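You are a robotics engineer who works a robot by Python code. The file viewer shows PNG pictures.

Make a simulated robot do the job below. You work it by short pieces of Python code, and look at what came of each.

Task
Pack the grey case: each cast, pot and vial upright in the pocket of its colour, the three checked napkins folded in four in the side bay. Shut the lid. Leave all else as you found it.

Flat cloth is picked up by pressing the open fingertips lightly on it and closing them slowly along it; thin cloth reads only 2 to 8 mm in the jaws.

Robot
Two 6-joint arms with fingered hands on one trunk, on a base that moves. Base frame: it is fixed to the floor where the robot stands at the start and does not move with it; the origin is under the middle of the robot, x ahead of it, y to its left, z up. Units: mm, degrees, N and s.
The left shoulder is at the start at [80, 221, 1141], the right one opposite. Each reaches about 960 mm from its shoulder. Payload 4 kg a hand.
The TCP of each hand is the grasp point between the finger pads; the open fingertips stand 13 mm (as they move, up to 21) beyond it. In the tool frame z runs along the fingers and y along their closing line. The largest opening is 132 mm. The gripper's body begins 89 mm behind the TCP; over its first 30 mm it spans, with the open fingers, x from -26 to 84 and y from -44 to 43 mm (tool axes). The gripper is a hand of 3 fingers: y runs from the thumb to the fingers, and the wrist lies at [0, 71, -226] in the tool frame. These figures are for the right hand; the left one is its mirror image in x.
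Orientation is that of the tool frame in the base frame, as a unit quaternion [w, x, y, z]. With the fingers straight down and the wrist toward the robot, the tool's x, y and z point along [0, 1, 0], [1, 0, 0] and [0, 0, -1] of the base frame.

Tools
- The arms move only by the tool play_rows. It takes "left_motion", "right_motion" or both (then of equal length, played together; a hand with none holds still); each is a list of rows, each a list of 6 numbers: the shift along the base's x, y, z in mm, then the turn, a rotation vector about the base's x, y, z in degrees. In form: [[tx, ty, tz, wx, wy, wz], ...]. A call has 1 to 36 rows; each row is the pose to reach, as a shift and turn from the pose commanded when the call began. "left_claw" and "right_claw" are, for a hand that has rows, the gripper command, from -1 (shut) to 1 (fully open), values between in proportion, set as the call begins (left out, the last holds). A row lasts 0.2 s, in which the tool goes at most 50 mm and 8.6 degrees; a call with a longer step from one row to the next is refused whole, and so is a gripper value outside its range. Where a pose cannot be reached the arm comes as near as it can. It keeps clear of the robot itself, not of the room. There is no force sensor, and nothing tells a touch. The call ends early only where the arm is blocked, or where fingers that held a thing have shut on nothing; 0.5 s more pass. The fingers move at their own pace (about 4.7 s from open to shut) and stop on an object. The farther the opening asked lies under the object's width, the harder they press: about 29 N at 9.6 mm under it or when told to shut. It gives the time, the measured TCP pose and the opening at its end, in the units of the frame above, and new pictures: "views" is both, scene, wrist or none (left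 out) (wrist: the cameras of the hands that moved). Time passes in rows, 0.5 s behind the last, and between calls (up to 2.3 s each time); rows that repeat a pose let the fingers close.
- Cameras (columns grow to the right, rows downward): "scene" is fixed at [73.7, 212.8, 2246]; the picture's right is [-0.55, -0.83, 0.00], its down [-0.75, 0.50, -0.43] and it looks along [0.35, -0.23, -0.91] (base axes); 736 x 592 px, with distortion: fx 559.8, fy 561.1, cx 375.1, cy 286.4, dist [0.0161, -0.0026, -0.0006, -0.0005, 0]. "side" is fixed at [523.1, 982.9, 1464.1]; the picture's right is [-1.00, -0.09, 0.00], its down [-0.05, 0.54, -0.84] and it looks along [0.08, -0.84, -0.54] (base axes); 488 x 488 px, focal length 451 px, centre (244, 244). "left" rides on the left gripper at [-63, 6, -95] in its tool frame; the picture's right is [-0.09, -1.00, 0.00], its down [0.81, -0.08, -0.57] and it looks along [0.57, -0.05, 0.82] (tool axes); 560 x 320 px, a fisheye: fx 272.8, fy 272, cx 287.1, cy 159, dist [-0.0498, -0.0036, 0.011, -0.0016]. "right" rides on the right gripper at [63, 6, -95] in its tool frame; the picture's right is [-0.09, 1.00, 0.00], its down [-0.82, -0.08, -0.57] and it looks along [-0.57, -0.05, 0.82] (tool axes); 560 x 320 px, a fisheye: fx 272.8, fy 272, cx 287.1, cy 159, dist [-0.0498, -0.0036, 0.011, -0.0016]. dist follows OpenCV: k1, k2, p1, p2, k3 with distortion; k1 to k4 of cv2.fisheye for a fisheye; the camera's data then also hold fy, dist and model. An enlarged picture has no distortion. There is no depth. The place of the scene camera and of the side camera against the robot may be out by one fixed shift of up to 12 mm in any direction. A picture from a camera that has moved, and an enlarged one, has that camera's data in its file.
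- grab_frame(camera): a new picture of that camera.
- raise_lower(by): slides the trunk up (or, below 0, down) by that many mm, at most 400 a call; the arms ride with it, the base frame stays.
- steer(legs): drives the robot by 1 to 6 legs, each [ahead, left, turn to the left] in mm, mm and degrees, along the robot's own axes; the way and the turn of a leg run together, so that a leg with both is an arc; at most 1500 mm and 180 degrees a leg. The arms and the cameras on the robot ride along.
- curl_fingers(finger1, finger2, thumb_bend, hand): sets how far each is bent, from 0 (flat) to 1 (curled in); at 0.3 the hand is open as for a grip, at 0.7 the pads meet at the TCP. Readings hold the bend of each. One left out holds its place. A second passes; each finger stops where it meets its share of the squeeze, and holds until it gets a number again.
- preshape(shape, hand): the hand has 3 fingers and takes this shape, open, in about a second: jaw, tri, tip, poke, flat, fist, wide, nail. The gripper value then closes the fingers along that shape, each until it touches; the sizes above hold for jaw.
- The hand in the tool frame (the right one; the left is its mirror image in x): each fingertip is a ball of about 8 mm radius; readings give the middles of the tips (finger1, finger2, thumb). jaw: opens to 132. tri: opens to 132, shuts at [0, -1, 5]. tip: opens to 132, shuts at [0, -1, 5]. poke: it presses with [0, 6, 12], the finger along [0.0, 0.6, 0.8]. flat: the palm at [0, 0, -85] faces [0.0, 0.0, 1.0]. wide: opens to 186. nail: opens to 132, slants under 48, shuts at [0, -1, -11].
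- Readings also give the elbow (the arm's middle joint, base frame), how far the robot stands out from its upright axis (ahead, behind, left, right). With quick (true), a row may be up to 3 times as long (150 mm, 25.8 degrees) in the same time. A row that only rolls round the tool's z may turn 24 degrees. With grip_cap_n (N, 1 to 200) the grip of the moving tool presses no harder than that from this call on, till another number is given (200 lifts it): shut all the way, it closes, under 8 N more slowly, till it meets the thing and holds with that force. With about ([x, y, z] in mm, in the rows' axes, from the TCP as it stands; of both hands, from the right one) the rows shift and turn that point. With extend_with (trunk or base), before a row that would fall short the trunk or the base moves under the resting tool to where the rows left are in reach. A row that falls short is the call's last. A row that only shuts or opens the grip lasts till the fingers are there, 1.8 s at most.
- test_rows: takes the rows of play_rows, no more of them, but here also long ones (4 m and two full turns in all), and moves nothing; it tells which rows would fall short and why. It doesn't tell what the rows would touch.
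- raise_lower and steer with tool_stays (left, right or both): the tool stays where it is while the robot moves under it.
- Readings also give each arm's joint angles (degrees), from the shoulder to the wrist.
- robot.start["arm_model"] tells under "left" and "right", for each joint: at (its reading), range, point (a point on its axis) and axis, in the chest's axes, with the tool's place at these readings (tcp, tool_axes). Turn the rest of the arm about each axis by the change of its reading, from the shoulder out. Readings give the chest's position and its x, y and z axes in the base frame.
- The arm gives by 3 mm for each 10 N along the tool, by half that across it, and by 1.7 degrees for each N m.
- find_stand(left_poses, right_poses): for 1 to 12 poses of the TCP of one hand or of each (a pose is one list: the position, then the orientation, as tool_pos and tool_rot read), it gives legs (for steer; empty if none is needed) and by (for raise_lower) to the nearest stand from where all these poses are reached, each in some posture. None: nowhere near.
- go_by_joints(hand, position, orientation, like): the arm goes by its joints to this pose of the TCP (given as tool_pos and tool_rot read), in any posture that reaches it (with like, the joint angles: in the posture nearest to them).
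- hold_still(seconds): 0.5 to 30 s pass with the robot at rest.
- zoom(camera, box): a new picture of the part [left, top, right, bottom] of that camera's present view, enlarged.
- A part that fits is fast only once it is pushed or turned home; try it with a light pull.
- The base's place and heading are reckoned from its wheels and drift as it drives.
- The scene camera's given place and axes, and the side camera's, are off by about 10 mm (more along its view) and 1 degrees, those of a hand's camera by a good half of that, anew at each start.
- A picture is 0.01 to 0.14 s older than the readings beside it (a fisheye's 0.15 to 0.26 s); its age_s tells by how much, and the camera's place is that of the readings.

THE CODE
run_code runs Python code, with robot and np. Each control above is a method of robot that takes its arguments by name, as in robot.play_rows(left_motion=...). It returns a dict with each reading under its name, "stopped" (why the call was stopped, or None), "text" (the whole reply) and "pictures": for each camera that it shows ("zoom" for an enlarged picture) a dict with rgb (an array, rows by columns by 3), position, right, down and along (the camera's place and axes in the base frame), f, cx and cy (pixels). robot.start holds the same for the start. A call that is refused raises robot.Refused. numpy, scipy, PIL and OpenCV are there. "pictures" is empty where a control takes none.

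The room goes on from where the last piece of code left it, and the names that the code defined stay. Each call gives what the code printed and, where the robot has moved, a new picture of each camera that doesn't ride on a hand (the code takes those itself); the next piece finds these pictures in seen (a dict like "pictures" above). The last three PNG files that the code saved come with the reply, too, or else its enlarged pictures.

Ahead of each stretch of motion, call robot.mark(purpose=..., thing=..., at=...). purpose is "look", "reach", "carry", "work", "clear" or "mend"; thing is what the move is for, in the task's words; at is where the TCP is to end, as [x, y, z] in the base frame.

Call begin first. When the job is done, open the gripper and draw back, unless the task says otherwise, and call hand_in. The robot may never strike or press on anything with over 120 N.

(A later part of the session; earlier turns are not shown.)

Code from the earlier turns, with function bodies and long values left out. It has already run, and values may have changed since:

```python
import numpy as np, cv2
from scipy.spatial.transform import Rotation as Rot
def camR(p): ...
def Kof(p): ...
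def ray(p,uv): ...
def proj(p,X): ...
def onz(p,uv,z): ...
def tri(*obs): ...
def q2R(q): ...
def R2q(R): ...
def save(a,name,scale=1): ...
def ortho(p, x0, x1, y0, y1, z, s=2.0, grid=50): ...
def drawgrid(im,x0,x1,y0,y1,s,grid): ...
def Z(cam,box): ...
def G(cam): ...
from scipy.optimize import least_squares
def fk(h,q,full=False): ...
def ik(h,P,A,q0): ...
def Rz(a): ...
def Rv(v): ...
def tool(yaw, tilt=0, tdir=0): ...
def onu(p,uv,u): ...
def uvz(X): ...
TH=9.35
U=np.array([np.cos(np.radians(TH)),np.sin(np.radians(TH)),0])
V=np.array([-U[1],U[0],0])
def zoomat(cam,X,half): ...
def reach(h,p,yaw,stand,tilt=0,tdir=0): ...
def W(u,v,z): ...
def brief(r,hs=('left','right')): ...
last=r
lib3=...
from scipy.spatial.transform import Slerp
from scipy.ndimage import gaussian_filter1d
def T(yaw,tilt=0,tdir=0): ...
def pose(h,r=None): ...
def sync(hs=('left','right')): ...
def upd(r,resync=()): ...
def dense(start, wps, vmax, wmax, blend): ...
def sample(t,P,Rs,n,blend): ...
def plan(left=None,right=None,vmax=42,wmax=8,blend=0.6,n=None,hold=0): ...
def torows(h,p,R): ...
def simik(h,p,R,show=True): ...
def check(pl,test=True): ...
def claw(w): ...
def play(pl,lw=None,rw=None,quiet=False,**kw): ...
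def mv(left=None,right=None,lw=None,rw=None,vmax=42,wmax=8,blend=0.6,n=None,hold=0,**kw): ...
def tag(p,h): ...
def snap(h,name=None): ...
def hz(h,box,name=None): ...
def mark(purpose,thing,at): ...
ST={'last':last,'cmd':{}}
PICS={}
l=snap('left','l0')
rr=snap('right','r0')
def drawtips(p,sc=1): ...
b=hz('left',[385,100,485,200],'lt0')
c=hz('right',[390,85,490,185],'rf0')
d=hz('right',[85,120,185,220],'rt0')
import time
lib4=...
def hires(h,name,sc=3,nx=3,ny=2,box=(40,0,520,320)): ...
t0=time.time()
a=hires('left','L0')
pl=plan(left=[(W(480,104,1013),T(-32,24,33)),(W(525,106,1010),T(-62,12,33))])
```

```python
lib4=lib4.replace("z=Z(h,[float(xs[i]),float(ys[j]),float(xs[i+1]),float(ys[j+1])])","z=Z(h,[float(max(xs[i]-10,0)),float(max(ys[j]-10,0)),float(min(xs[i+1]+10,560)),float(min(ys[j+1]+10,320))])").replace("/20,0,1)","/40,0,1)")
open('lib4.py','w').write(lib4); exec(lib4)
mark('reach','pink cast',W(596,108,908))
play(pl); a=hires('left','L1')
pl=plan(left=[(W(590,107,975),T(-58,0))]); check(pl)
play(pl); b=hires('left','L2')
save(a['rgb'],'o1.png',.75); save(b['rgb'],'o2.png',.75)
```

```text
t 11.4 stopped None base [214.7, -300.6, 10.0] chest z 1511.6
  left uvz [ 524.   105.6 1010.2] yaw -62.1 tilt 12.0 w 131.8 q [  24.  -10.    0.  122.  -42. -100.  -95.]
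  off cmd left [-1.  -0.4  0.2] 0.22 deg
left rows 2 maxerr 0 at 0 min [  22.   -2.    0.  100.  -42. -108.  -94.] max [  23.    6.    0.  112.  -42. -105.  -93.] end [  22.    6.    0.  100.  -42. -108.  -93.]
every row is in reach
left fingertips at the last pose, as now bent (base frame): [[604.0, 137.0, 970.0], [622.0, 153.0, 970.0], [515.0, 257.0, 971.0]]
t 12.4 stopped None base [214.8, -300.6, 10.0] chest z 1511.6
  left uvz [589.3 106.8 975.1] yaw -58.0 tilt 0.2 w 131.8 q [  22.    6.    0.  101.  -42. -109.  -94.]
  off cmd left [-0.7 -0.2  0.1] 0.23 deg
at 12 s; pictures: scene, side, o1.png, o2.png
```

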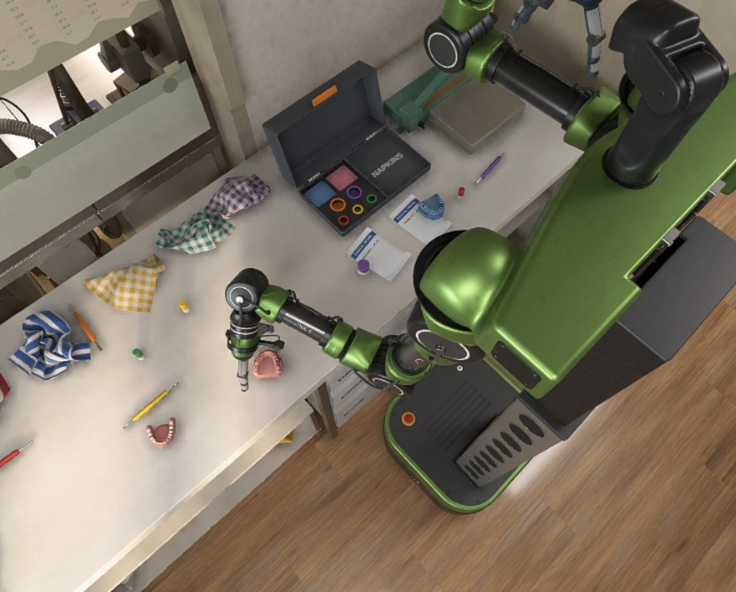

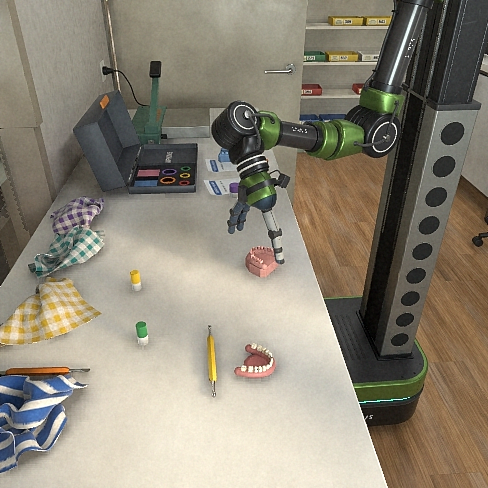

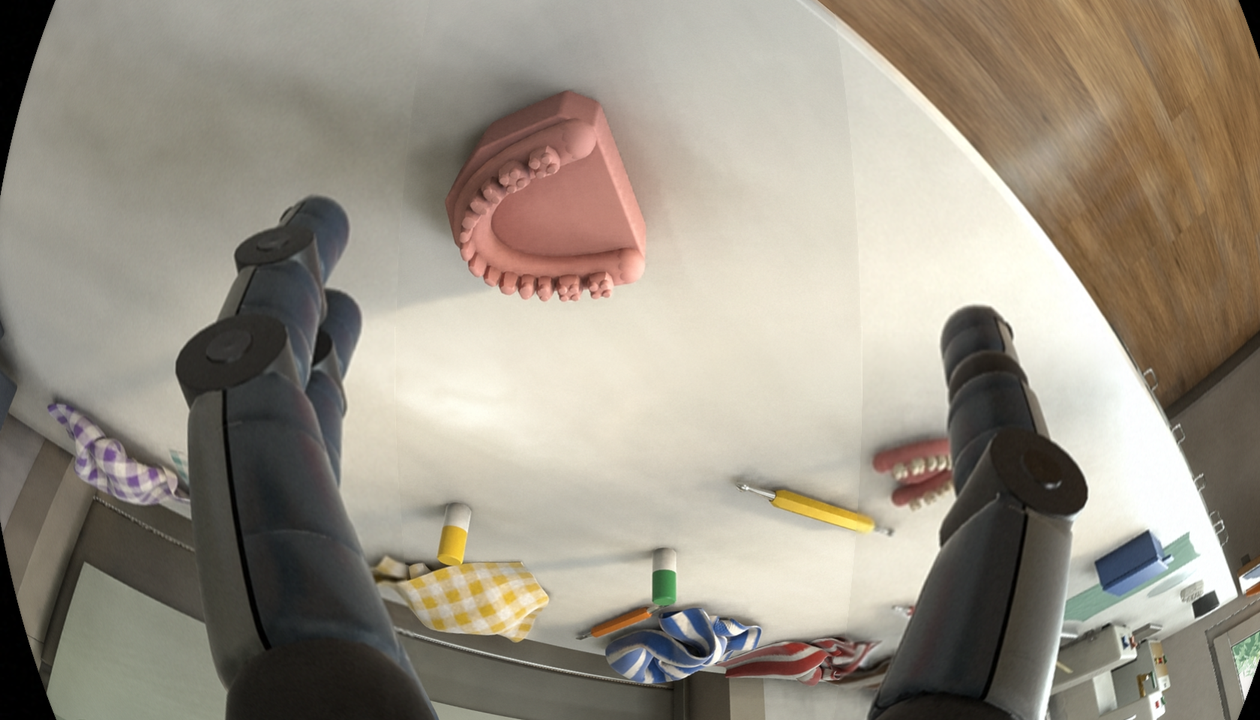

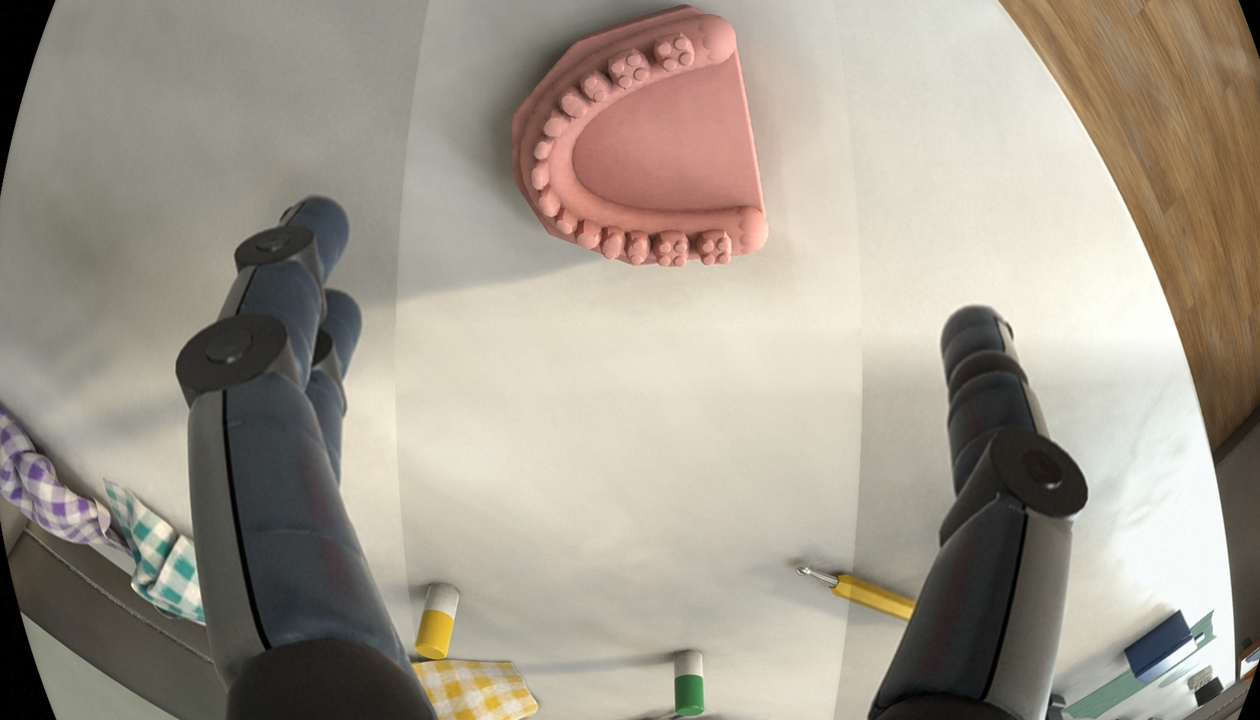

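```python
s=Z('side',[215,170,315,280]); s=tag(s,'left'); save(drawtips(s,2),'o1.png')
a=hz('left',[100,70,200,170],'lf2'); b=hz('left',[385,100,485,200],'lt2')
save(np.hstack([a['rgb'],b['rgb']]),'o2.png',1.3)
```

```text
at 12 s; pictures: o1.png, o2.png
```

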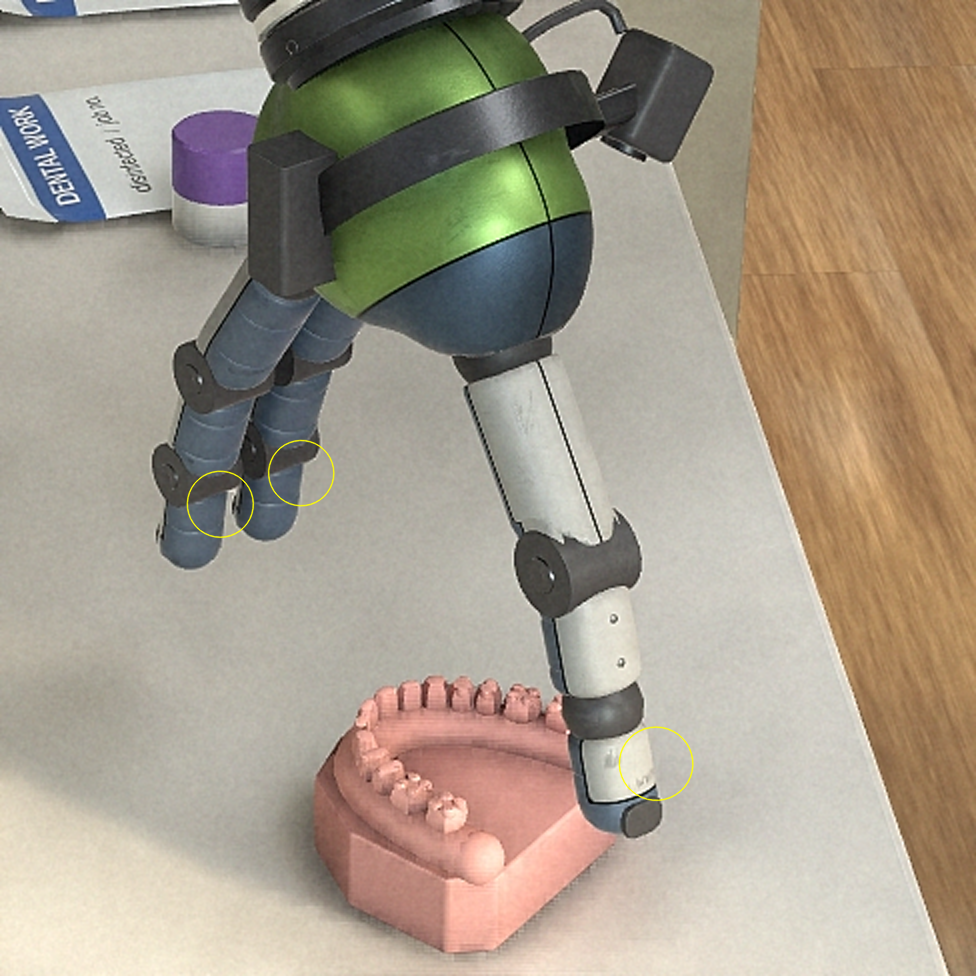

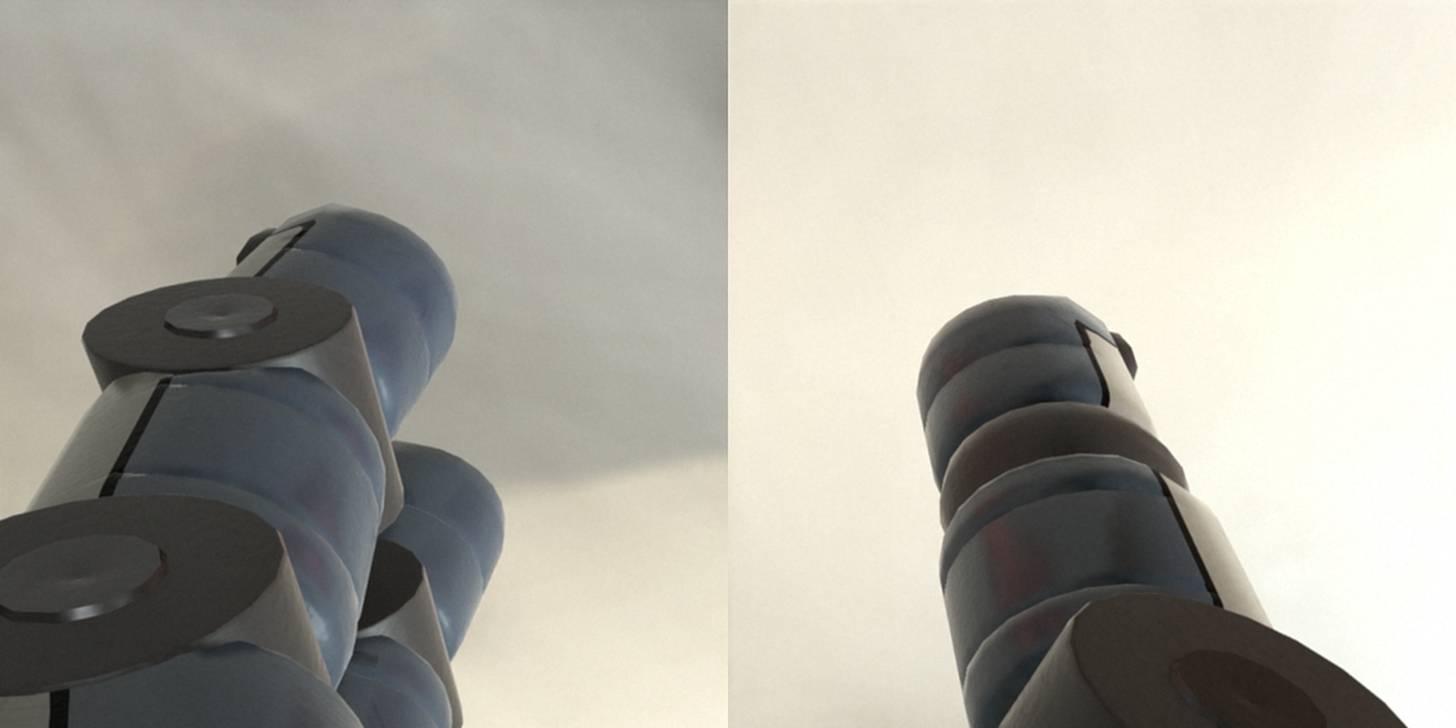

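```python
lib5=r'''
from scipy.ndimage import map_coordinates
NOM={'left':(np.array([-63.4,5.8,-95.2]),np.array([[-0.0922,-0.9957,0],[0.8150,-0.0755,-0.5745],[0.5720,-0.0530,0.8185]])),
     'right':(np.array([63.4,5.8,-95.2]),np.array([[-0.0922,0.9957,0],[-0.8150,-0.0755,-0.5745],[-0.5720,-0.0530,0.8185]]))}
for h in NOM:
    u_,s_,v_=np.linalg.svd(NOM[h][1]); NOM[h]=(NOM[h][0],u_@v_)
CAL=globals().get('CAL',{'left':np.zeros(6),'right':np.zeros(6)})
def cal(p,c=None,dp=None):
    h=p['hand']; c=CAL[h] if c is None else c
    tp,tR=p['tp'],p['tR']
    if dp is not None: tp=tp+dp[:3]; tR=Rv(dp[3:])@tR
    q=dict(p); q['position']=tp+tR@(NOM[h][0]+c[:3]); M=(tR@Rv(c[3:])@NOM[h][1].T).T
    q['right'],q['down'],q['along']=M; return q
def camrays(p,uv):
    q=dict(p); q['right'],q['down'],q['along']=np.eye(3); return ray(q,uv)
def orthoB(p,u0,u1,v0,v1,z,s=2.0,grid=0,img=None):
    H=int((u1-u0)*s); Wd=int((v1-v0)*s)
    uu=u1-(np.arange(H)+.5)/s; vv=v1-(np.arange(Wd)+.5)/s
    A,B=np.meshgrid(uu,vv,indexing='ij')
    X=A.ravel()[:,None]*U+B.ravel()[:,None]*V+[0,0,z]
    uv=proj(p,X); bad=((X-p['position'])@np.array(p['along']))<0.3*np.linalg.norm(X-p['position'],axis=1); uv[bad]=-10
    uv=uv.reshape(H,Wd,2).astype(np.float32)
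    im=cv2.remap(np.ascontiguousarray(p['rgb'] if img is None else img),uv[...,0],uv[...,1],cv2.INTER_CUBIC)
    if grid: im=drawgrid(im,u0,u1,v0,v1,s,grid)
    return im
def edgefit(p,pts,cen,rng=6):
    g=cv2.GaussianBlur(p['rgb'].astype(np.float32),(0,0),1.0); out=[]
    for a in np.array(pts,float):
        n=a-cen; n/=np.linalg.norm(n); t=np.arange(-rng,rng+.01,.25); xy=a+t[:,None]*n
        val=np.stack([map_coordinates(g[...,k],[xy[:,1],xy[:,0]],order=1) for k in range(3)],1)
        d=np.linalg.norm(np.gradient(val,axis=0),axis=1); out.append(xy[d.argmax()])
    return np.array(out)
sift=cv2.SIFT_create(contrastThreshold=0.015)
def handmask(p):
    hh,ww=p['rgb'].shape[:2]; m=np.full((hh,ww),255,np.uint8); q=cal(p)
    for t in p['tips']:
        sg=np.sign(t[1]) if abs(t[1])>1 else 1
        for k in np.linspace(0,1,16):
            c=t*(1-k)+np.array([t[0],sg*32,-88])*k+np.array([0,sg*14*np.sin(np.pi*k),0]); X=p['tp']+p['tR']@c
            d=np.linalg.norm(X-q['position']); uv=proj(q,X)[0]
            cv2.circle(m,(int(uv[0]),int(uv[1])),int(p['f']*(13+6*k)/d),0,-1)
    if 'held' in p:
        for c,rad in p['held']:
            X=p['tp']+p['tR']@np.array(c,float); d=np.linalg.norm(X-q['position']); uv=proj(q,X)[0]
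            cv2.circle(m,(int(uv[0]),int(uv[1])),int(p['f']*rad/d),0,-1)
    return m
def match(na,nb,reg,z=900,s=3.0,gate=4.0,ratio=0.8):
    out=[]; F=[]
    for n in (na,nb):
        p=PICS[n]; q=cal(p)
        im=cv2.cvtColor(orthoB(q,*reg,z,s),cv2.COLOR_RGB2GRAY); m=cv2.erode((orthoB(q,*reg,z,s,img=handmask(p))>200).astype(np.uint8)*255,np.ones((15,15)))
        k,d=sift.detectAndCompute(im,m)
        if d is None: return []
        xy=np.array([a.pt for a in k]); X=(reg[1]-(xy[:,1:]+.5)/s)*U+(reg[3]-(xy[:,:1]+.5)/s)*V+[0,0,z]
        F.append((q,proj(q,X),d,X,np.array([a.size for a in k])/s,np.array([a.angle for a in k])))
    seen_=set()
    for m1,m2 in cv2.BFMatcher().knnMatch(F[0][2],F[1][2],k=2):
        i,j=m1.queryIdx,m1.trainIdx
        if m1.distance>ratio*m2.distance or F[0][4][i]>9 or abs((F[0][5][i]-F[1][5][j]+180)%360-180)>35: continue
        key=tuple(np.round(F[0][1][i]))
        if key in seen_: continue
        X,e=tri((F[0][0],F[0][1][i]),(F[1][0],F[1][1][j]))
        if max(e)<gate and 870<X[2]<1130: out.append((na,F[0][1][i],nb,F[1][1][j],X)); seen_.add(key)
    return out
def BA(h,M,SIL,sp=0.5,sr=0.1,verbose=True,sil_sig=0.35):
    names=sorted({m[0] for m in M}|{m[2] for m in M}); ix={n:i for i,n in enumerate(names)}
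    ia=np.array([ix[m[0]] for m in M]); ib=np.array([ix[m[2]] for m in M])
    ra=np.array([camrays(PICS[m[0]],m[1])[0] for m in M]); rb=np.array([camrays(PICS[m[2]],m[3])[0] for m in M])
    def parts(x):
        c=x[:6]; dp=x[6:].reshape(-1,6); Q=[cal(PICS[n],c,dp[i]) for i,n in enumerate(names)]
        O=np.array([q['position'] for q in Q]); R=np.array([camR(q) for q in Q])
        da=np.einsum('ni,nij->nj',ra,R[ia]); db=np.einsum('ni,nij->nj',rb,R[ib]); b=O[ib]-O[ia]; b/=np.linalg.norm(b,axis=1,keepdims=True)
        e=np.einsum('ni,ni->n',np.cross(da,db),b)/np.sqrt((np.cross(da,b)**2).sum(1)+(np.cross(db,b)**2).sum(1))
        s=[]
        for rays_,cen,rad in SIL:
            d=rays_@(Rv(c[3:])@NOM[h][1].T).T; w=cen-(NOM[h][0]+c[:3]); s.append((np.linalg.norm(np.cross(d,w),axis=1)-rad))
        return e,s,c,dp
    def f(x):
        e,s,c,dp=parts(x); e=e/0.001; e=np.sign(e)*np.sqrt(np.log1p(e*e))
        return np.r_[e,np.concatenate([a/sil_sig/np.sqrt(len(a)/2) for a in s]) if s else [],c[:3]/4,c[3:]/0.5,(dp[:,:3]/sp).ravel(),(dp[:,3:]/sr).ravel()]
    x0=np.r_[CAL[h],np.zeros(6*len(names))]
    r=least_squares(f,x0); e,s,c,dp=parts(r.x); cov=np.linalg.inv(r.jac.T@r.jac)
    if verbose:
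        print('n',len(M),'cal',np.round(c,2).tolist(),'sd',np.round(np.sqrt(np.diag(cov))[:6],2).tolist(),'med mrad %.2f'%(np.median(abs(e))*1000))
        print(' sil',[np.round(a,1).tolist() for a in s]); print(' dp',{n:np.round(dp[i],2).tolist() for i,n in enumerate(names)})
    return c,{n:dp[i] for i,n in enumerate(names)}
'''
open('lib5.py','w').write(lib5); exec(lib5)
for n in ('L0','L1','L2'):
    p=PICS[n]; print((p['position']-p['tp'])@p['tR'], np.round(camR(p)@p['tR'],4).tolist())
a=PICS['lf2']; b=PICS['lt2']
e1=edgefit(a,np.array([(331,205),(370,211),(405,228),(432,250),(452,280),(458,310)])/1.3,np.array([345,305])/1.3)
e2=edgefit(a,np.array([(415,442),(445,447),(475,465),(497,492),(505,520)])/1.3,np.array([405,525])/1.3)
e3=edgefit(b,(np.array([(918,385),(922,355),(942,325),(975,303),(1015,295),(1068,298),(1090,313)])-[728,0])/1.3,np.array([1025-728,385])/1.3)
print(a['tips'])
SIL={'left':[(camrays(a,e1),np.array([-12,74.2,4.9]),8.2),(camrays(a,e2),np.array([12,74.2,4.9]),8.2),(camrays(b,e3),np.array([0,-74.9,4.0]),9)]}
ML=[]
for x,y in (('L0','L1'),('L1','L2'),('L0','L2')):
    m=match(x,y,(480,1130,-150,560),905,2.5,gate=8); print(x,y,len(m)); ML+=m
c,dp=BA('left',ML,SIL['left'])
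```

```text
[-63.7   5.6 -95.2] [[-0.0926, -0.9956, -0.0018], [0.8148, -0.0748, -0.5749], [0.5723, -0.0548, 0.8182]]
[-63.7   6.1 -95.2] [[-0.0949, -0.9954, -0.0008], [0.8157, -0.0773, -0.5732], [0.5706, -0.0551, 0.8194]]
[-63.9   6.  -95.1] [[-0.0937, -0.9956, -0.0004], [0.8151, -0.0764, -0.5742], [0.5717, -0.0541, 0.8186]]
[[-12.   74.    4.5]
 [ 12.   74.3   5.1]
 [ -0.1 -74.8   3.9]]
L0 L1 44
L1 L2 75
L0 L2 7
n 126 cal [1.17, 3.18, -6.78, 0.03, 0.26, -0.62] sd [0.45, 0.56, 0.42, 0.16, 0.17, 0.17] med mrad 0.56
 sil [[-0.7, -0.2, -0.1, -0.1, -0.1, -0.3], [0.7, 0.6, 0.4, 0.1, -0.3], [-0.1, -0.2, -0.1, -0.2, -0.2, 0.2, 0.0]]
 dp {'L0': [0.3, -0.1, -0.11, -0.03, 0.05, -0.06], 'L1': [-0.43, 0.21, -0.31, -0.19, 0.12, 0.03], 'L2': [0.14, -0.11, 0.42, 0.22, -0.13, 0.03]}
at 12 s; pictures: none, as the robot has not moved
```

```python
CAL['left']=c; DP=dict(dp)
def C(n): return cal(PICS[n],None,DP.get(n))
Xs=np.array([uvz(tri((C(m[0]),m[1]),(C(m[2]),m[3]))[0]) for m in ML]); 
print(np.round(Xs[np.argsort(Xs[:,2])][:40],1).tolist())
def crop(n,box,sc=2,step=50):
    p=PICS[n] if isinstance(n,str) else n
    im=cv2.resize(p['rgb'][box[1]:box[3],box[0]:box[2]],None,fx=sc,fy=sc,interpolation=cv2.INTER_CUBIC)
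    return im
save(np.hstack([crop('L1',(560,90,900,430),2),crop('L2',(660,0,1040,380),680/380)]),'o1.png')
save(np.hstack([orthoB(C('L1'),545,655,55,165,912,6,10),orthoB(C('L2'),545,655,55,165,912,6,10)]),'o2.png')
```

```text
[[729.3, 404.1, 878.0], [723.3, 408.0, 883.1], [844.8, 158.6, 891.7], [567.0, 127.6, 894.1], [693.5, 281.5, 895.0], [838.2, 161.1, 895.3], [1069.0, 368.0, 895.8], [933.5, 257.7, 896.5], [911.9, 220.2, 896.5], [925.7, 220.7, 896.8], [900.9, 212.9, 896.9], [697.4, 307.5, 897.5], [929.7, 197.0, 898.1], [921.0, 241.0, 898.2], [707.6, 363.8, 898.4], [573.7, 128.9, 898.6], [914.3, 230.0, 898.9], [688.2, 299.0, 899.2], [937.7, 232.3, 899.3], [893.3, 223.2, 900.0], [917.3, 239.5, 900.1], [943.6, 237.0, 900.3], [686.3, 375.9, 900.3], [695.1, 284.9, 900.4], [693.6, 293.4, 900.5], [696.6, 312.0, 900.7], [895.2, 222.9, 900.8], [945.4, 247.7, 901.6], [939.5, 254.1, 901.6], [934.1, 260.1, 901.8], [939.3, 254.2, 902.0], [860.9, 157.7, 902.1], [694.4, 287.7, 902.1], [697.5, 294.9, 902.4], [942.7, 234.6, 902.5], [548.8, 95.5, 902.6], [694.6, 291.3, 902.6], [1047.9, 364.0, 903.2], [933.6, 251.6, 903.9], [693.1, 312.6, 903.9]]
at 12 s; pictures: o1.png, o2.png
```

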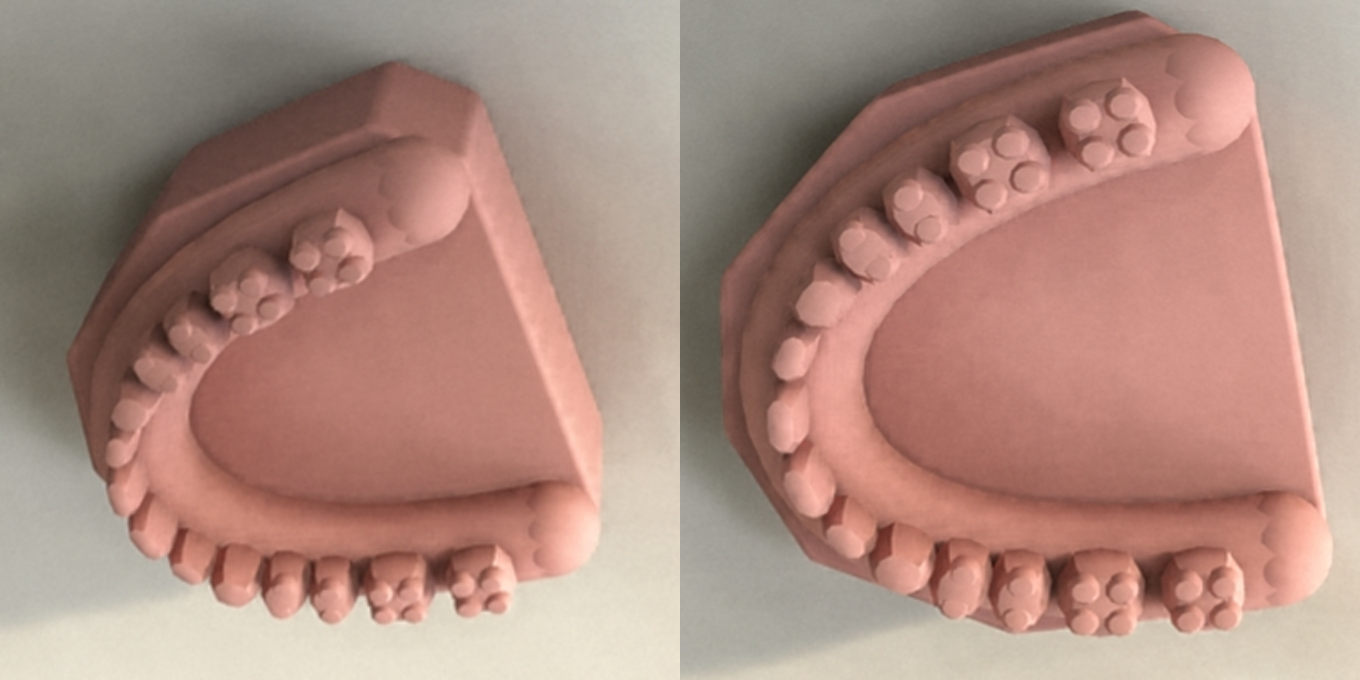

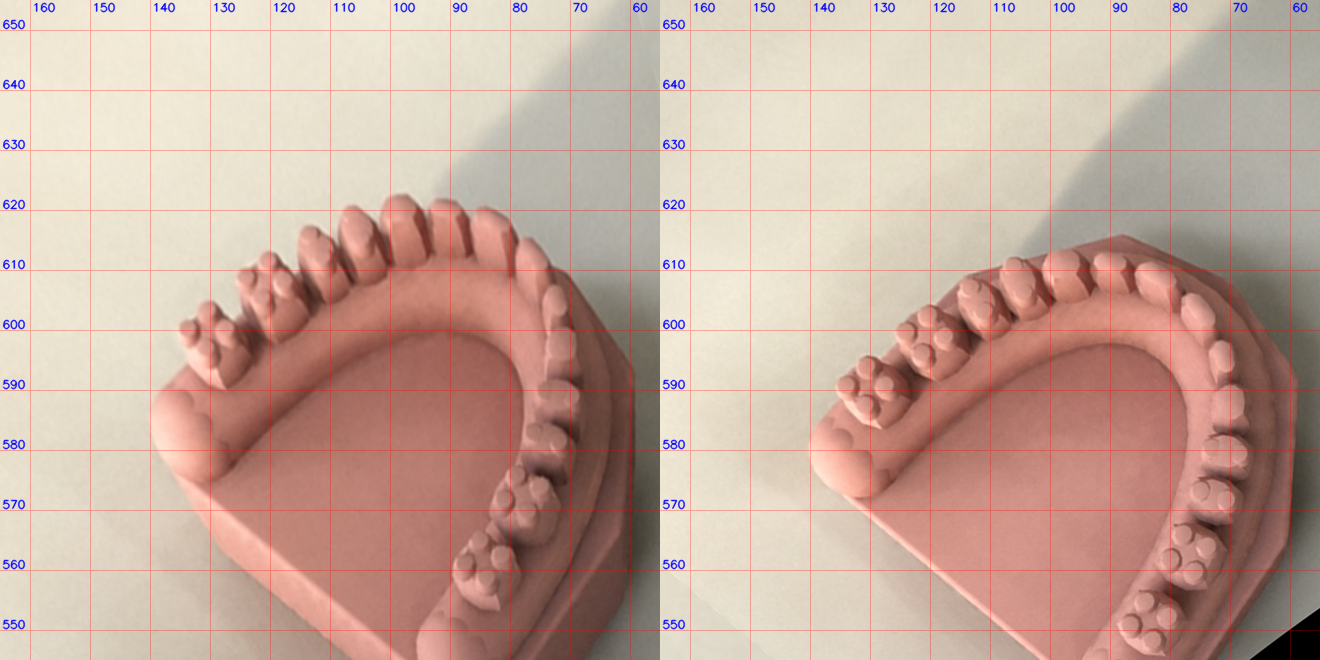

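```python
f1=lambda x,y:(560+x/2-.25,90+y/2-.25); k=680/380; f2=lambda x,y:(660+(x-680)/k-.22,y/k-.22)
for n,a,b in [('A top',(374,124),(1138,20)),('A bot',(392,62),(1138,12)),('B top',(160,212),(868,108)),('B bot',(187,152),(877,97)),('C',(68,355),(722,272)),('D',(95,465),(727,432)),('molar',(350,268),(1134,139)),('molar2',(497,602),(1228,617))]:
    X,e=tri((C('L1'),f1(*a)),(C('L2'),f2(*b))); print(n,uvz(X),np.round(e,2))
for z in (914,915,916):
  print(z,uvz(onz(C('L2'),[f2(*p) for p in [(1138,20),(868,108),(722,272),(727,432),(808,560),(1012,632),(1253,130),(1320,505)]],z)).tolist())
  print(uvz(onz(C('L1'),[f1(*p) for p in [(374,124),(160,212),(68,355),(95,465),(469,163),(588,480)]],z)).round(1).tolist())
print(uvz(onz(C('L1'),[f1(*p) for p in [(392,62),(187,152),(481,95),(602,425)]],895)))
save(np.hstack([orthoB(C('L1'),525,635,45,155,915,6,10),orthoB(C('L2'),525,635,45,155,915,6,10)]),'o2.png')
```

```text
A top [539.3  78.4 914.9] [0.8 0.8]
A bot [538.3  78.4 896.6] [0.1 0.1]
B top [565.4  61.1 912.5] [0.4 0.4]
B bot [566.5  60.6 892.5] [0.5 0.5]
C [590.1  59.  915.7] [0.5 0.5]
D [607.   70.1 913.9] [0.1 0.1]
molar [549.6  84.1 931.3] [0.1 0.1]
molar2 [584.6 125.8 931.3] [0.3 0.3]
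914 [[539.3242994209342, 77.68285731542531, 914.0], [565.2558053713747, 60.74255621776775, 914.0], [590.6544316497531, 58.436701761442905, 914.0], [606.9622016952692, 70.00860468029329, 914.0], [615.2242369395785, 87.42732053832164, 914.0], [608.0543464599434, 113.40093311809827, 914.0], [541.2525604707427, 95.47656128599448, 914.0], [571.120568239815, 131.9114071492435, 914.0]]
[[539.6, 79.2, 914.0], [564.5, 61.5, 914.0], [591.3, 59.4, 914.0], [606.9, 70.2, 914.0], [538.2, 91.9, 914.0], [571.5, 131.2, 914.0]]
915 [[539.3374733309961, 77.61009737650241, 915.0], [565.1103146828385, 60.773447261511556, 915.0], [590.3535368419537, 58.48170141393613, 915.0], [606.5615261114035, 69.98280044908057, 915.0], [614.7730092393742, 87.29493809429746, 915.0], [607.6469884754863, 113.10962844171364, 915.0], [541.2539361163289, 95.2949287307469, 915.0], [570.9391933936765, 131.50684422485645, 915.0]]
[[539.2, 79.1, 915.0], [563.9, 61.5, 915.0], [590.5, 59.4, 915.0], [606.1, 70.2, 915.0], [537.7, 91.7, 915.0], [570.8, 130.8, 915.0]]
916 [[539.350647241058, 77.53733743757951, 916.0], [564.9648239943024, 60.80433830525536, 916.0], [590.0526420341541, 58.52670106642931, 916.0], [606.1608505275378, 69.95699621786784, 916.0], [614.3217815391698, 87.1625556502733, 916.0], [607.2396304910293, 112.81832376532904, 916.0], [541.255311761915, 95.11329617549937, 916.0], [570.7578185475379, 131.10228130046949, 916.0]]
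[[538.7, 79.0, 916.0], [563.3, 61.5, 916.0], [589.8, 59.4, 916.0], [605.3, 70.1, 916.0], [537.3, 91.5, 916.0], [570.2, 130.4, 916.0]]
[[538.9  78.8 895. ]
 [565.1  61.  895. ]
 [537.   91.3 895. ]
 [573.6 134.8 895. ]]
at 12 s; pictures: o2.png
```

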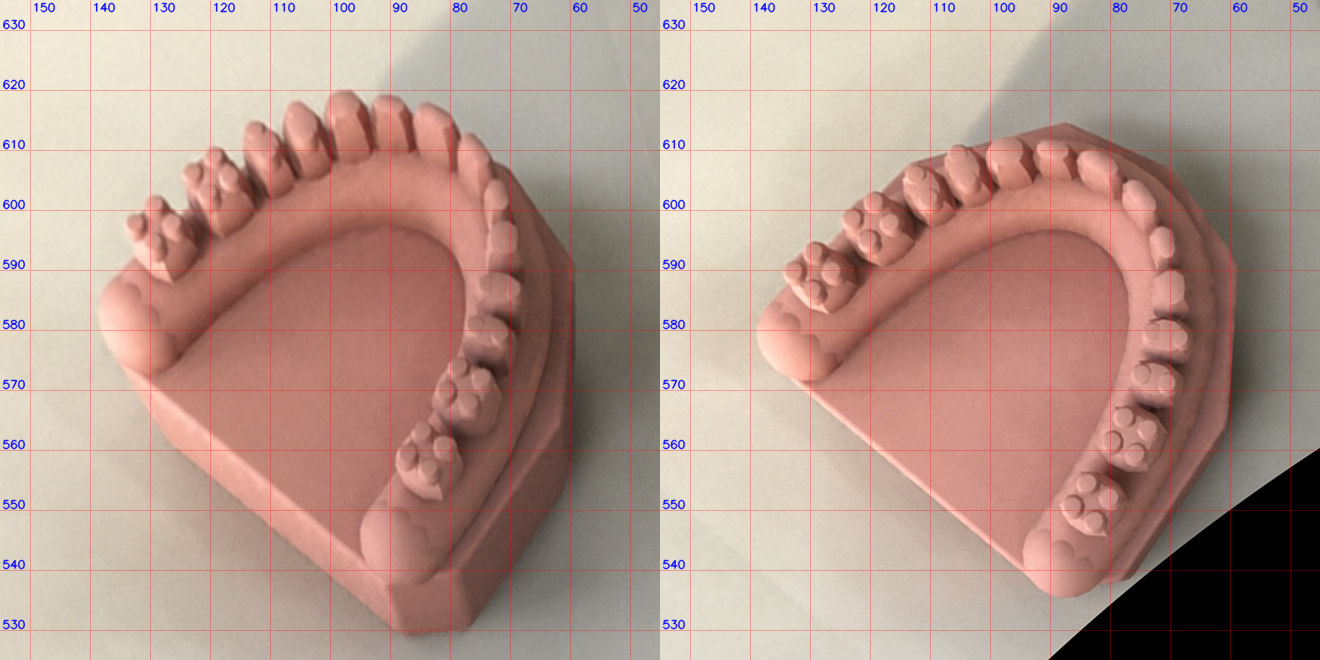

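```python
print(ST['last']['time_s'], uvz(pose('left')[0]))
pl=plan(left=[(W(581,93,957),T(-50,0),20)]); check(pl)
pl2=plan(left=[(W(581,93,957),T(-50,0),20),(W(580.1,92.7,942),T(-42,0),12),(W(580.1,92.7,924),T(-39.7,0),12)]); check(pl2)
print(simik('left',*pl2['left'],False).round(1))
```

```text
12.4 [589.3 106.8 975.1]
left rows 2 maxerr 0 at 1 min [  21.    5.    0.   98.  -42. -112.  -89.] max [  21.    5.    0.   99.  -41. -110.  -84.] end [  21.    5.    0.   98.  -41. -112.  -84.]
every row is in reach
left fingertips at the last pose, as now bent (base frame): [[606.0, 128.0, 952.0], [622.0, 146.0, 952.0], [501.0, 234.0, 953.0]]
left rows 4 maxerr 0 at 0 min [  21.    5.    0.   91.  -41. -114.  -86.] max [  21.    6.    0.   99.  -38. -111.  -72.] end [  21.    6.    0.   91.  -38. -114.  -72.]
every row is in reach
left fingertips at the last pose, as now bent (base frame): [[615.0, 137.0, 919.0], [627.0, 158.0, 919.0], [492.0, 223.0, 920.0]]
[[  20.9    5.3    0.    98.6  -41.3 -111.4  -86.1    0. ]
 [  20.9    5.5    0.    96.2  -40.2 -113.6  -79.7    0. ]
 [  21.1    6.     0.    93.6  -39.1 -114.3  -75.2    0. ]
 [  21.3    6.2    0.    91.4  -38.2 -113.7  -72.4    0. ]]
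at 12 s; pictures: scene, side
```

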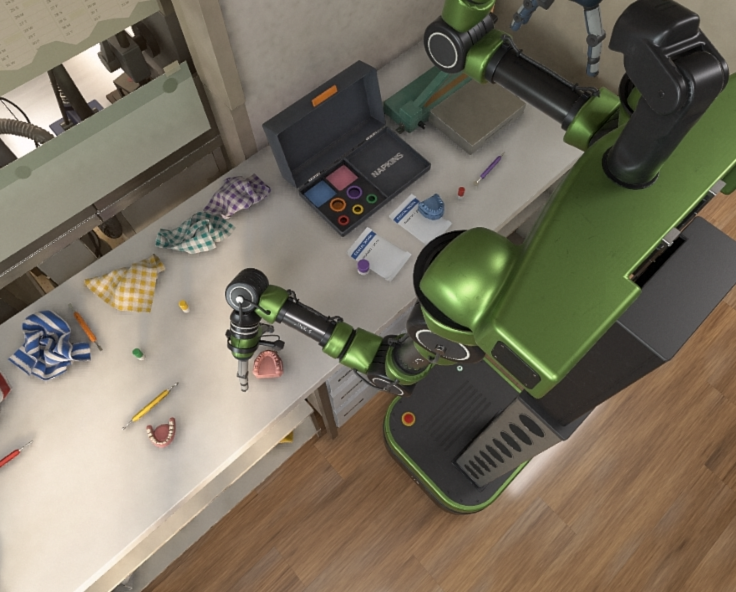

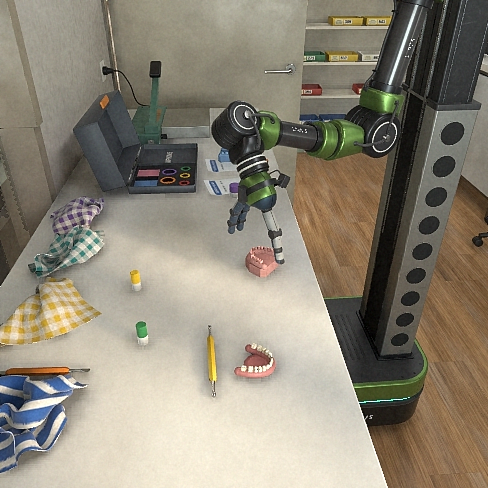

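```python
mark('reach','pink cast',W(580,93,924))
r=mv(left=[(W(581,93,957),T(-51,0),10),(W(580.5,92.8,942),T(-43,0),7),(W(580.5,92.8,925),T(-39.7,0),7)],lw=80)
print(r['left_fingertips'],r['left_bend'])
a=hires('left','L3'); q=cal(a); save(drawtips(q),'o1.png')
s=Z('side',[215,190,315,290])
```

```text
t 14.6 stopped None base [214.7, -300.6, 10.0] chest z 1511.6
  left uvz [579.6  92.4 925.2] yaw -39.8 tilt 0.3 w 80.3 q [  21.    6.    0.   92.  -38. -114.  -73.]
  off cmd left [-0.9 -0.4  0.2] 0.26 deg
[[-12.4, 48.1, 5.4], [11.5, 48.7, 5.5], [0.4, -47.5, 4.3]] [0.46, 0.46, 0.46]
at 15 s; pictures: scene, side, o1.png
```

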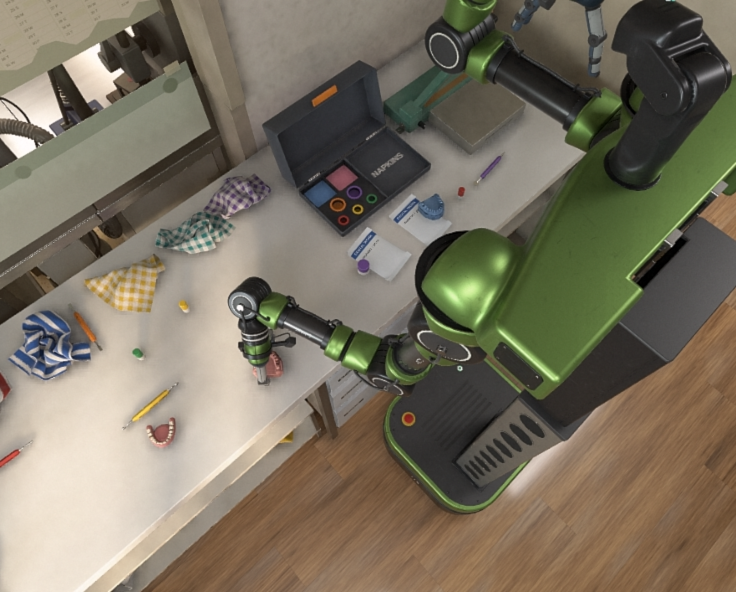

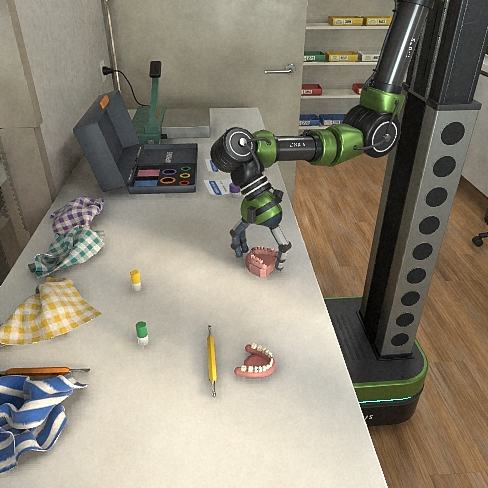

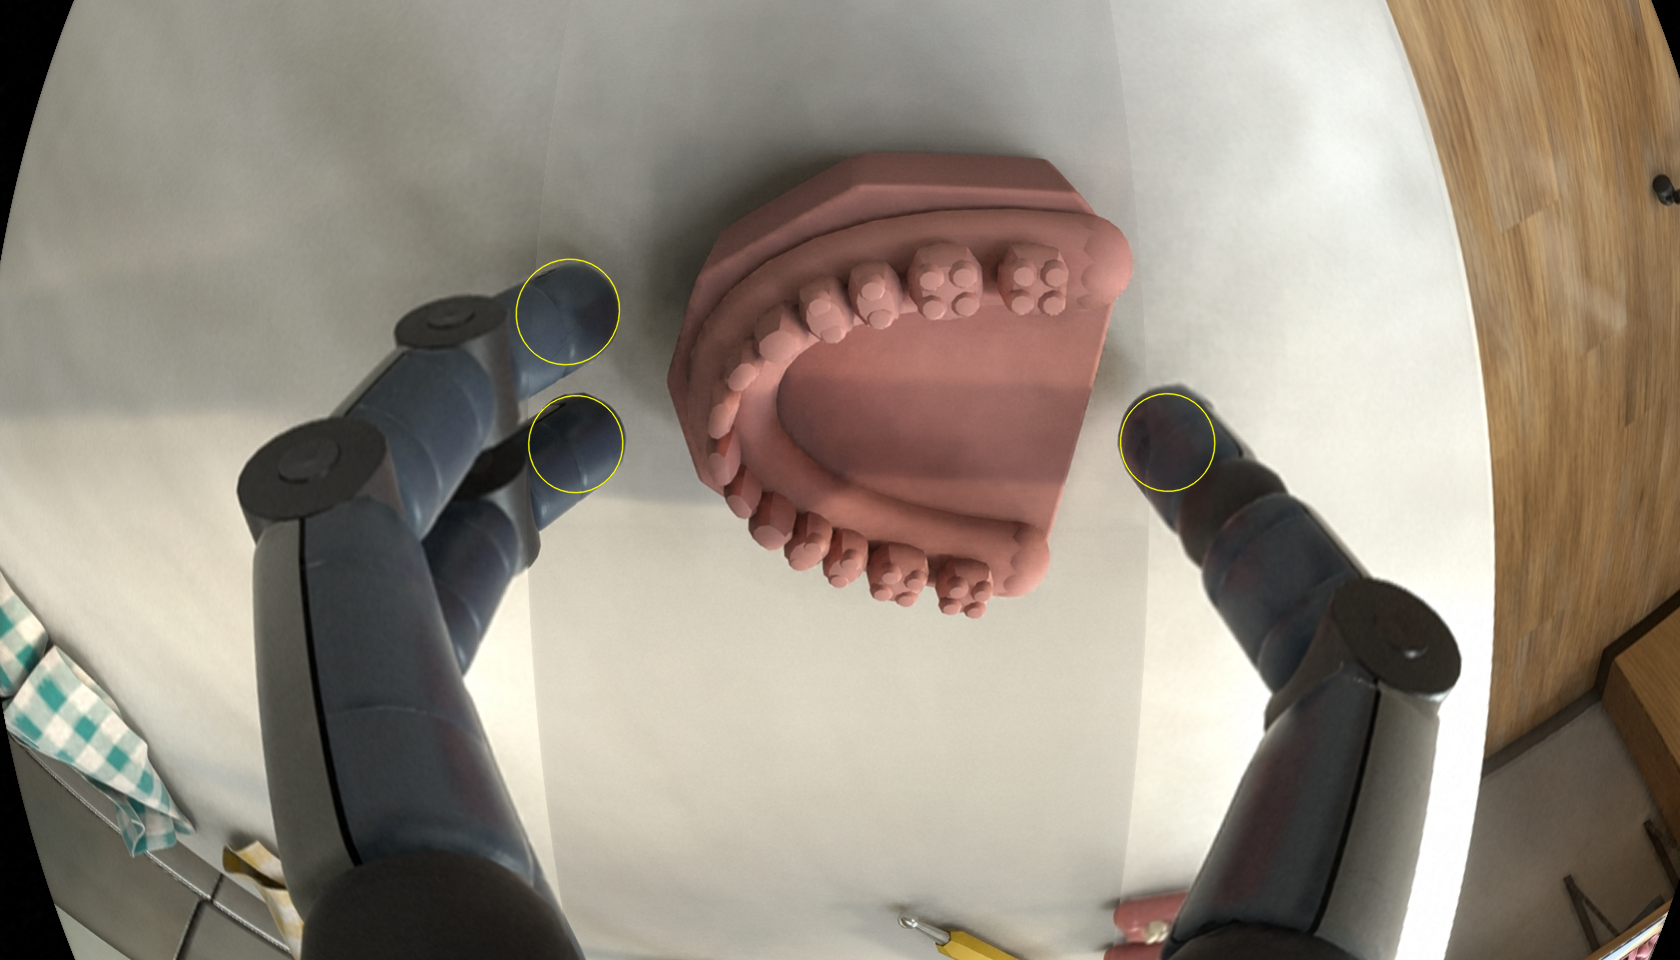

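```python
CP=np.array([(0,-28.2),(9.6,-36.9),(40.6,-33.8),(61.8,-18.8),(66.9,0),(61.8,18.8),(40.6,33.8),(9.6,36.9),(0,28.2)])-[33.45,0]
def castpoly(u,v,yaw,z):
    c,s=np.cos(np.radians(yaw)),np.sin(np.radians(yaw))
    return np.array([W(u+a*c-b*s,v+a*s+b*c,z) for a,b in CP])
def drawpoly(im,q,P,col=(0,255,0),closed=True):
    P=np.array(P); Q=np.vstack([P,P[:1]]) if closed else P
    D=np.vstack([np.linspace(Q[i],Q[i+1],12) for i in range(len(Q)-1)])
    cv2.polylines(im,[np.round(proj(q,D)*16).astype(np.int32)],False,col,1,cv2.LINE_AA,4); return im
im=drawtips(q); drawpoly(im,q,castpoly(581.1,91.6,-39.7,914.5)); drawpoly(im,q,castpoly(581.1,91.6,-39.7,895),(0,255,255))
save(im[100:660,480:1260],'o1.png',1.4)
r=mv(left=[(W(580.7,92.9,915.6),T(-39.7,0),6)])
r=mv(left=[ST['cmd']['left']],lw=0,grip_cap_n=16,n=2)
print(r['left_fingertips'],r['left_bend'])
a=hires('left','L4',nx=1,ny=1,box=(190,30,400,230)); q=cal(a)
im=drawtips(q); drawpoly(im,q,castpoly(581.1,91.6,-39.7,914.5)); drawpoly(im,q,castpoly(581.1,91.6,-39.7,895),(0,255,255))
save(im[100:700,480:1260],'o2.png',1.4)
```

```text
t 15.5 stopped None base [214.7, -300.6, 10.0] chest z 1511.6
  left uvz [580.1  92.1 915.9] yaw -39.8 tilt 0.2 w 80.3 q [  21.    6.    0.   90.  -38. -113.  -72.]
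  off cmd left [-0.6 -0.8  0.3] 0.17 deg
t 17.3 stopped None base [214.7, -300.6, 10.0] chest z 1511.6
  left uvz [580.   92.  915.6] yaw -39.8 tilt 0.2 w 56.8 q [  21.    6.    0.   90.  -38. -113.  -72.]
  off cmd left [-0.7 -0.9  0. ] 0.17 deg
[[-11.9, 37.4, 5.0], [11.8, 35.6, 4.6], [0.0, -37.1, 3.5]] [0.53, 0.53, 0.52]
at 17 s; pictures: scene, side, o1.png, o2.png
```

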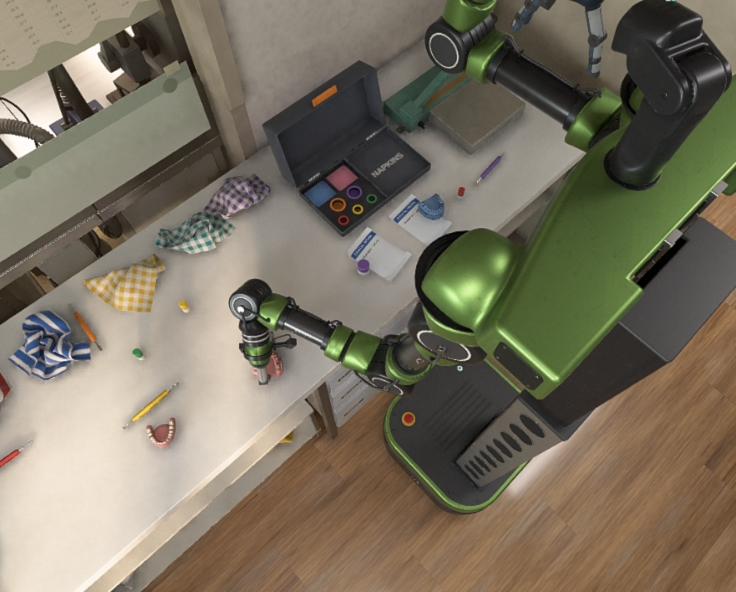

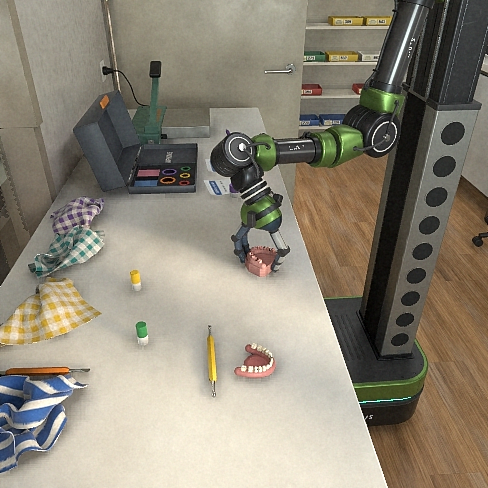

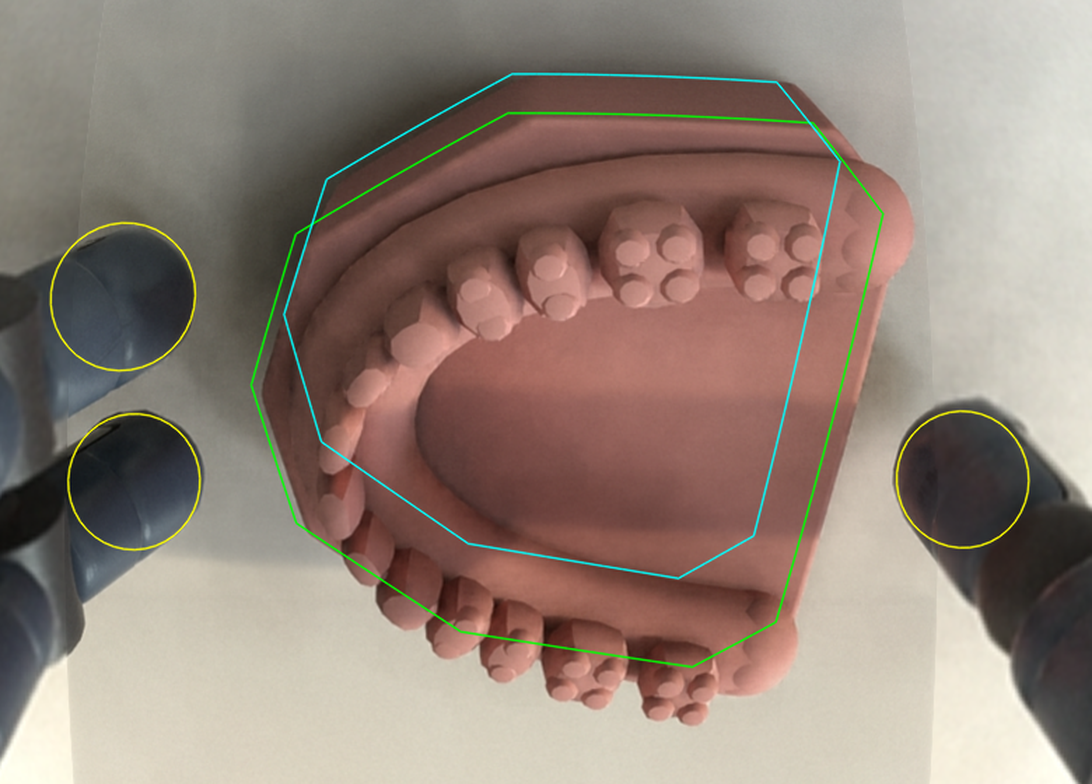

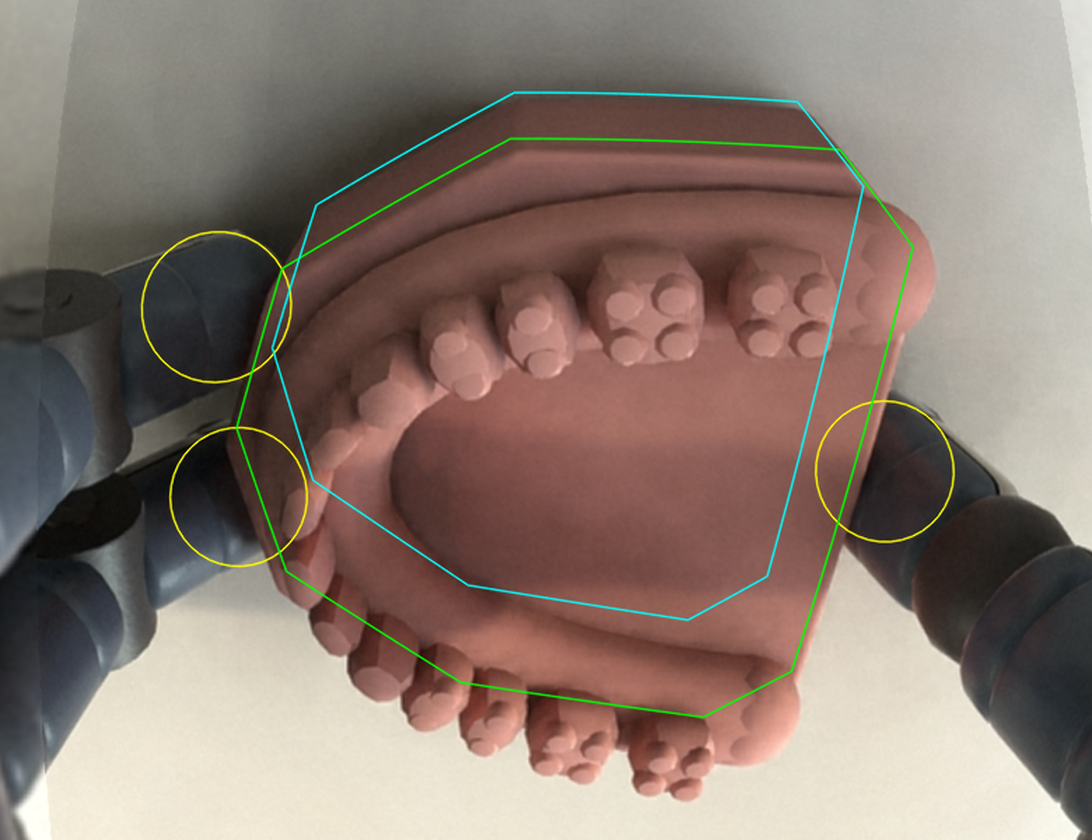

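```python
pl=plan(left=[(W(581,92,935),T(-43,0),12),(W(590,80,985),T(-65,0),25),(W(650,-30,1045),T(-100,0)),(W(705,-170,1070),T(-135,0))]); check(pl)
o=simik('left',*pl['left'],False)
if o[:,7].max()<2:
    mark('carry','pink cast',W(880,-398,925))
    r=play(pl); a=hires('left','L5'); save(a['rgb'],'o1.png')
```

```text
left rows 14 maxerr 0 at 3 min [ -16.    4.    0.   92.  -42. -113. -132.] max [ 21.  12.   0. 112. -34. -97. -74.] end [ -16.   12.    0.  109.  -34.  -97. -132.]
every row is in reach
left fingertips at the last pose, as now bent (base frame): [[692.0, -77.0, 1065.0], [712.0, -90.0, 1065.0], [744.0, -24.0, 1067.0]]
t 20.6 stopped None base [214.7, -300.6, 10.0] chest z 1511.6
  left uvz [ 704.2 -171.3 1070.2] yaw -135.1 tilt 0.3 w 56.6 q [ -16.   12.    0.  110.  -34.  -97. -132.]
  off cmd left [-0.8 -1.3  0.2] 0.27 deg
at 21 s; pictures: scene, side, o1.png
```

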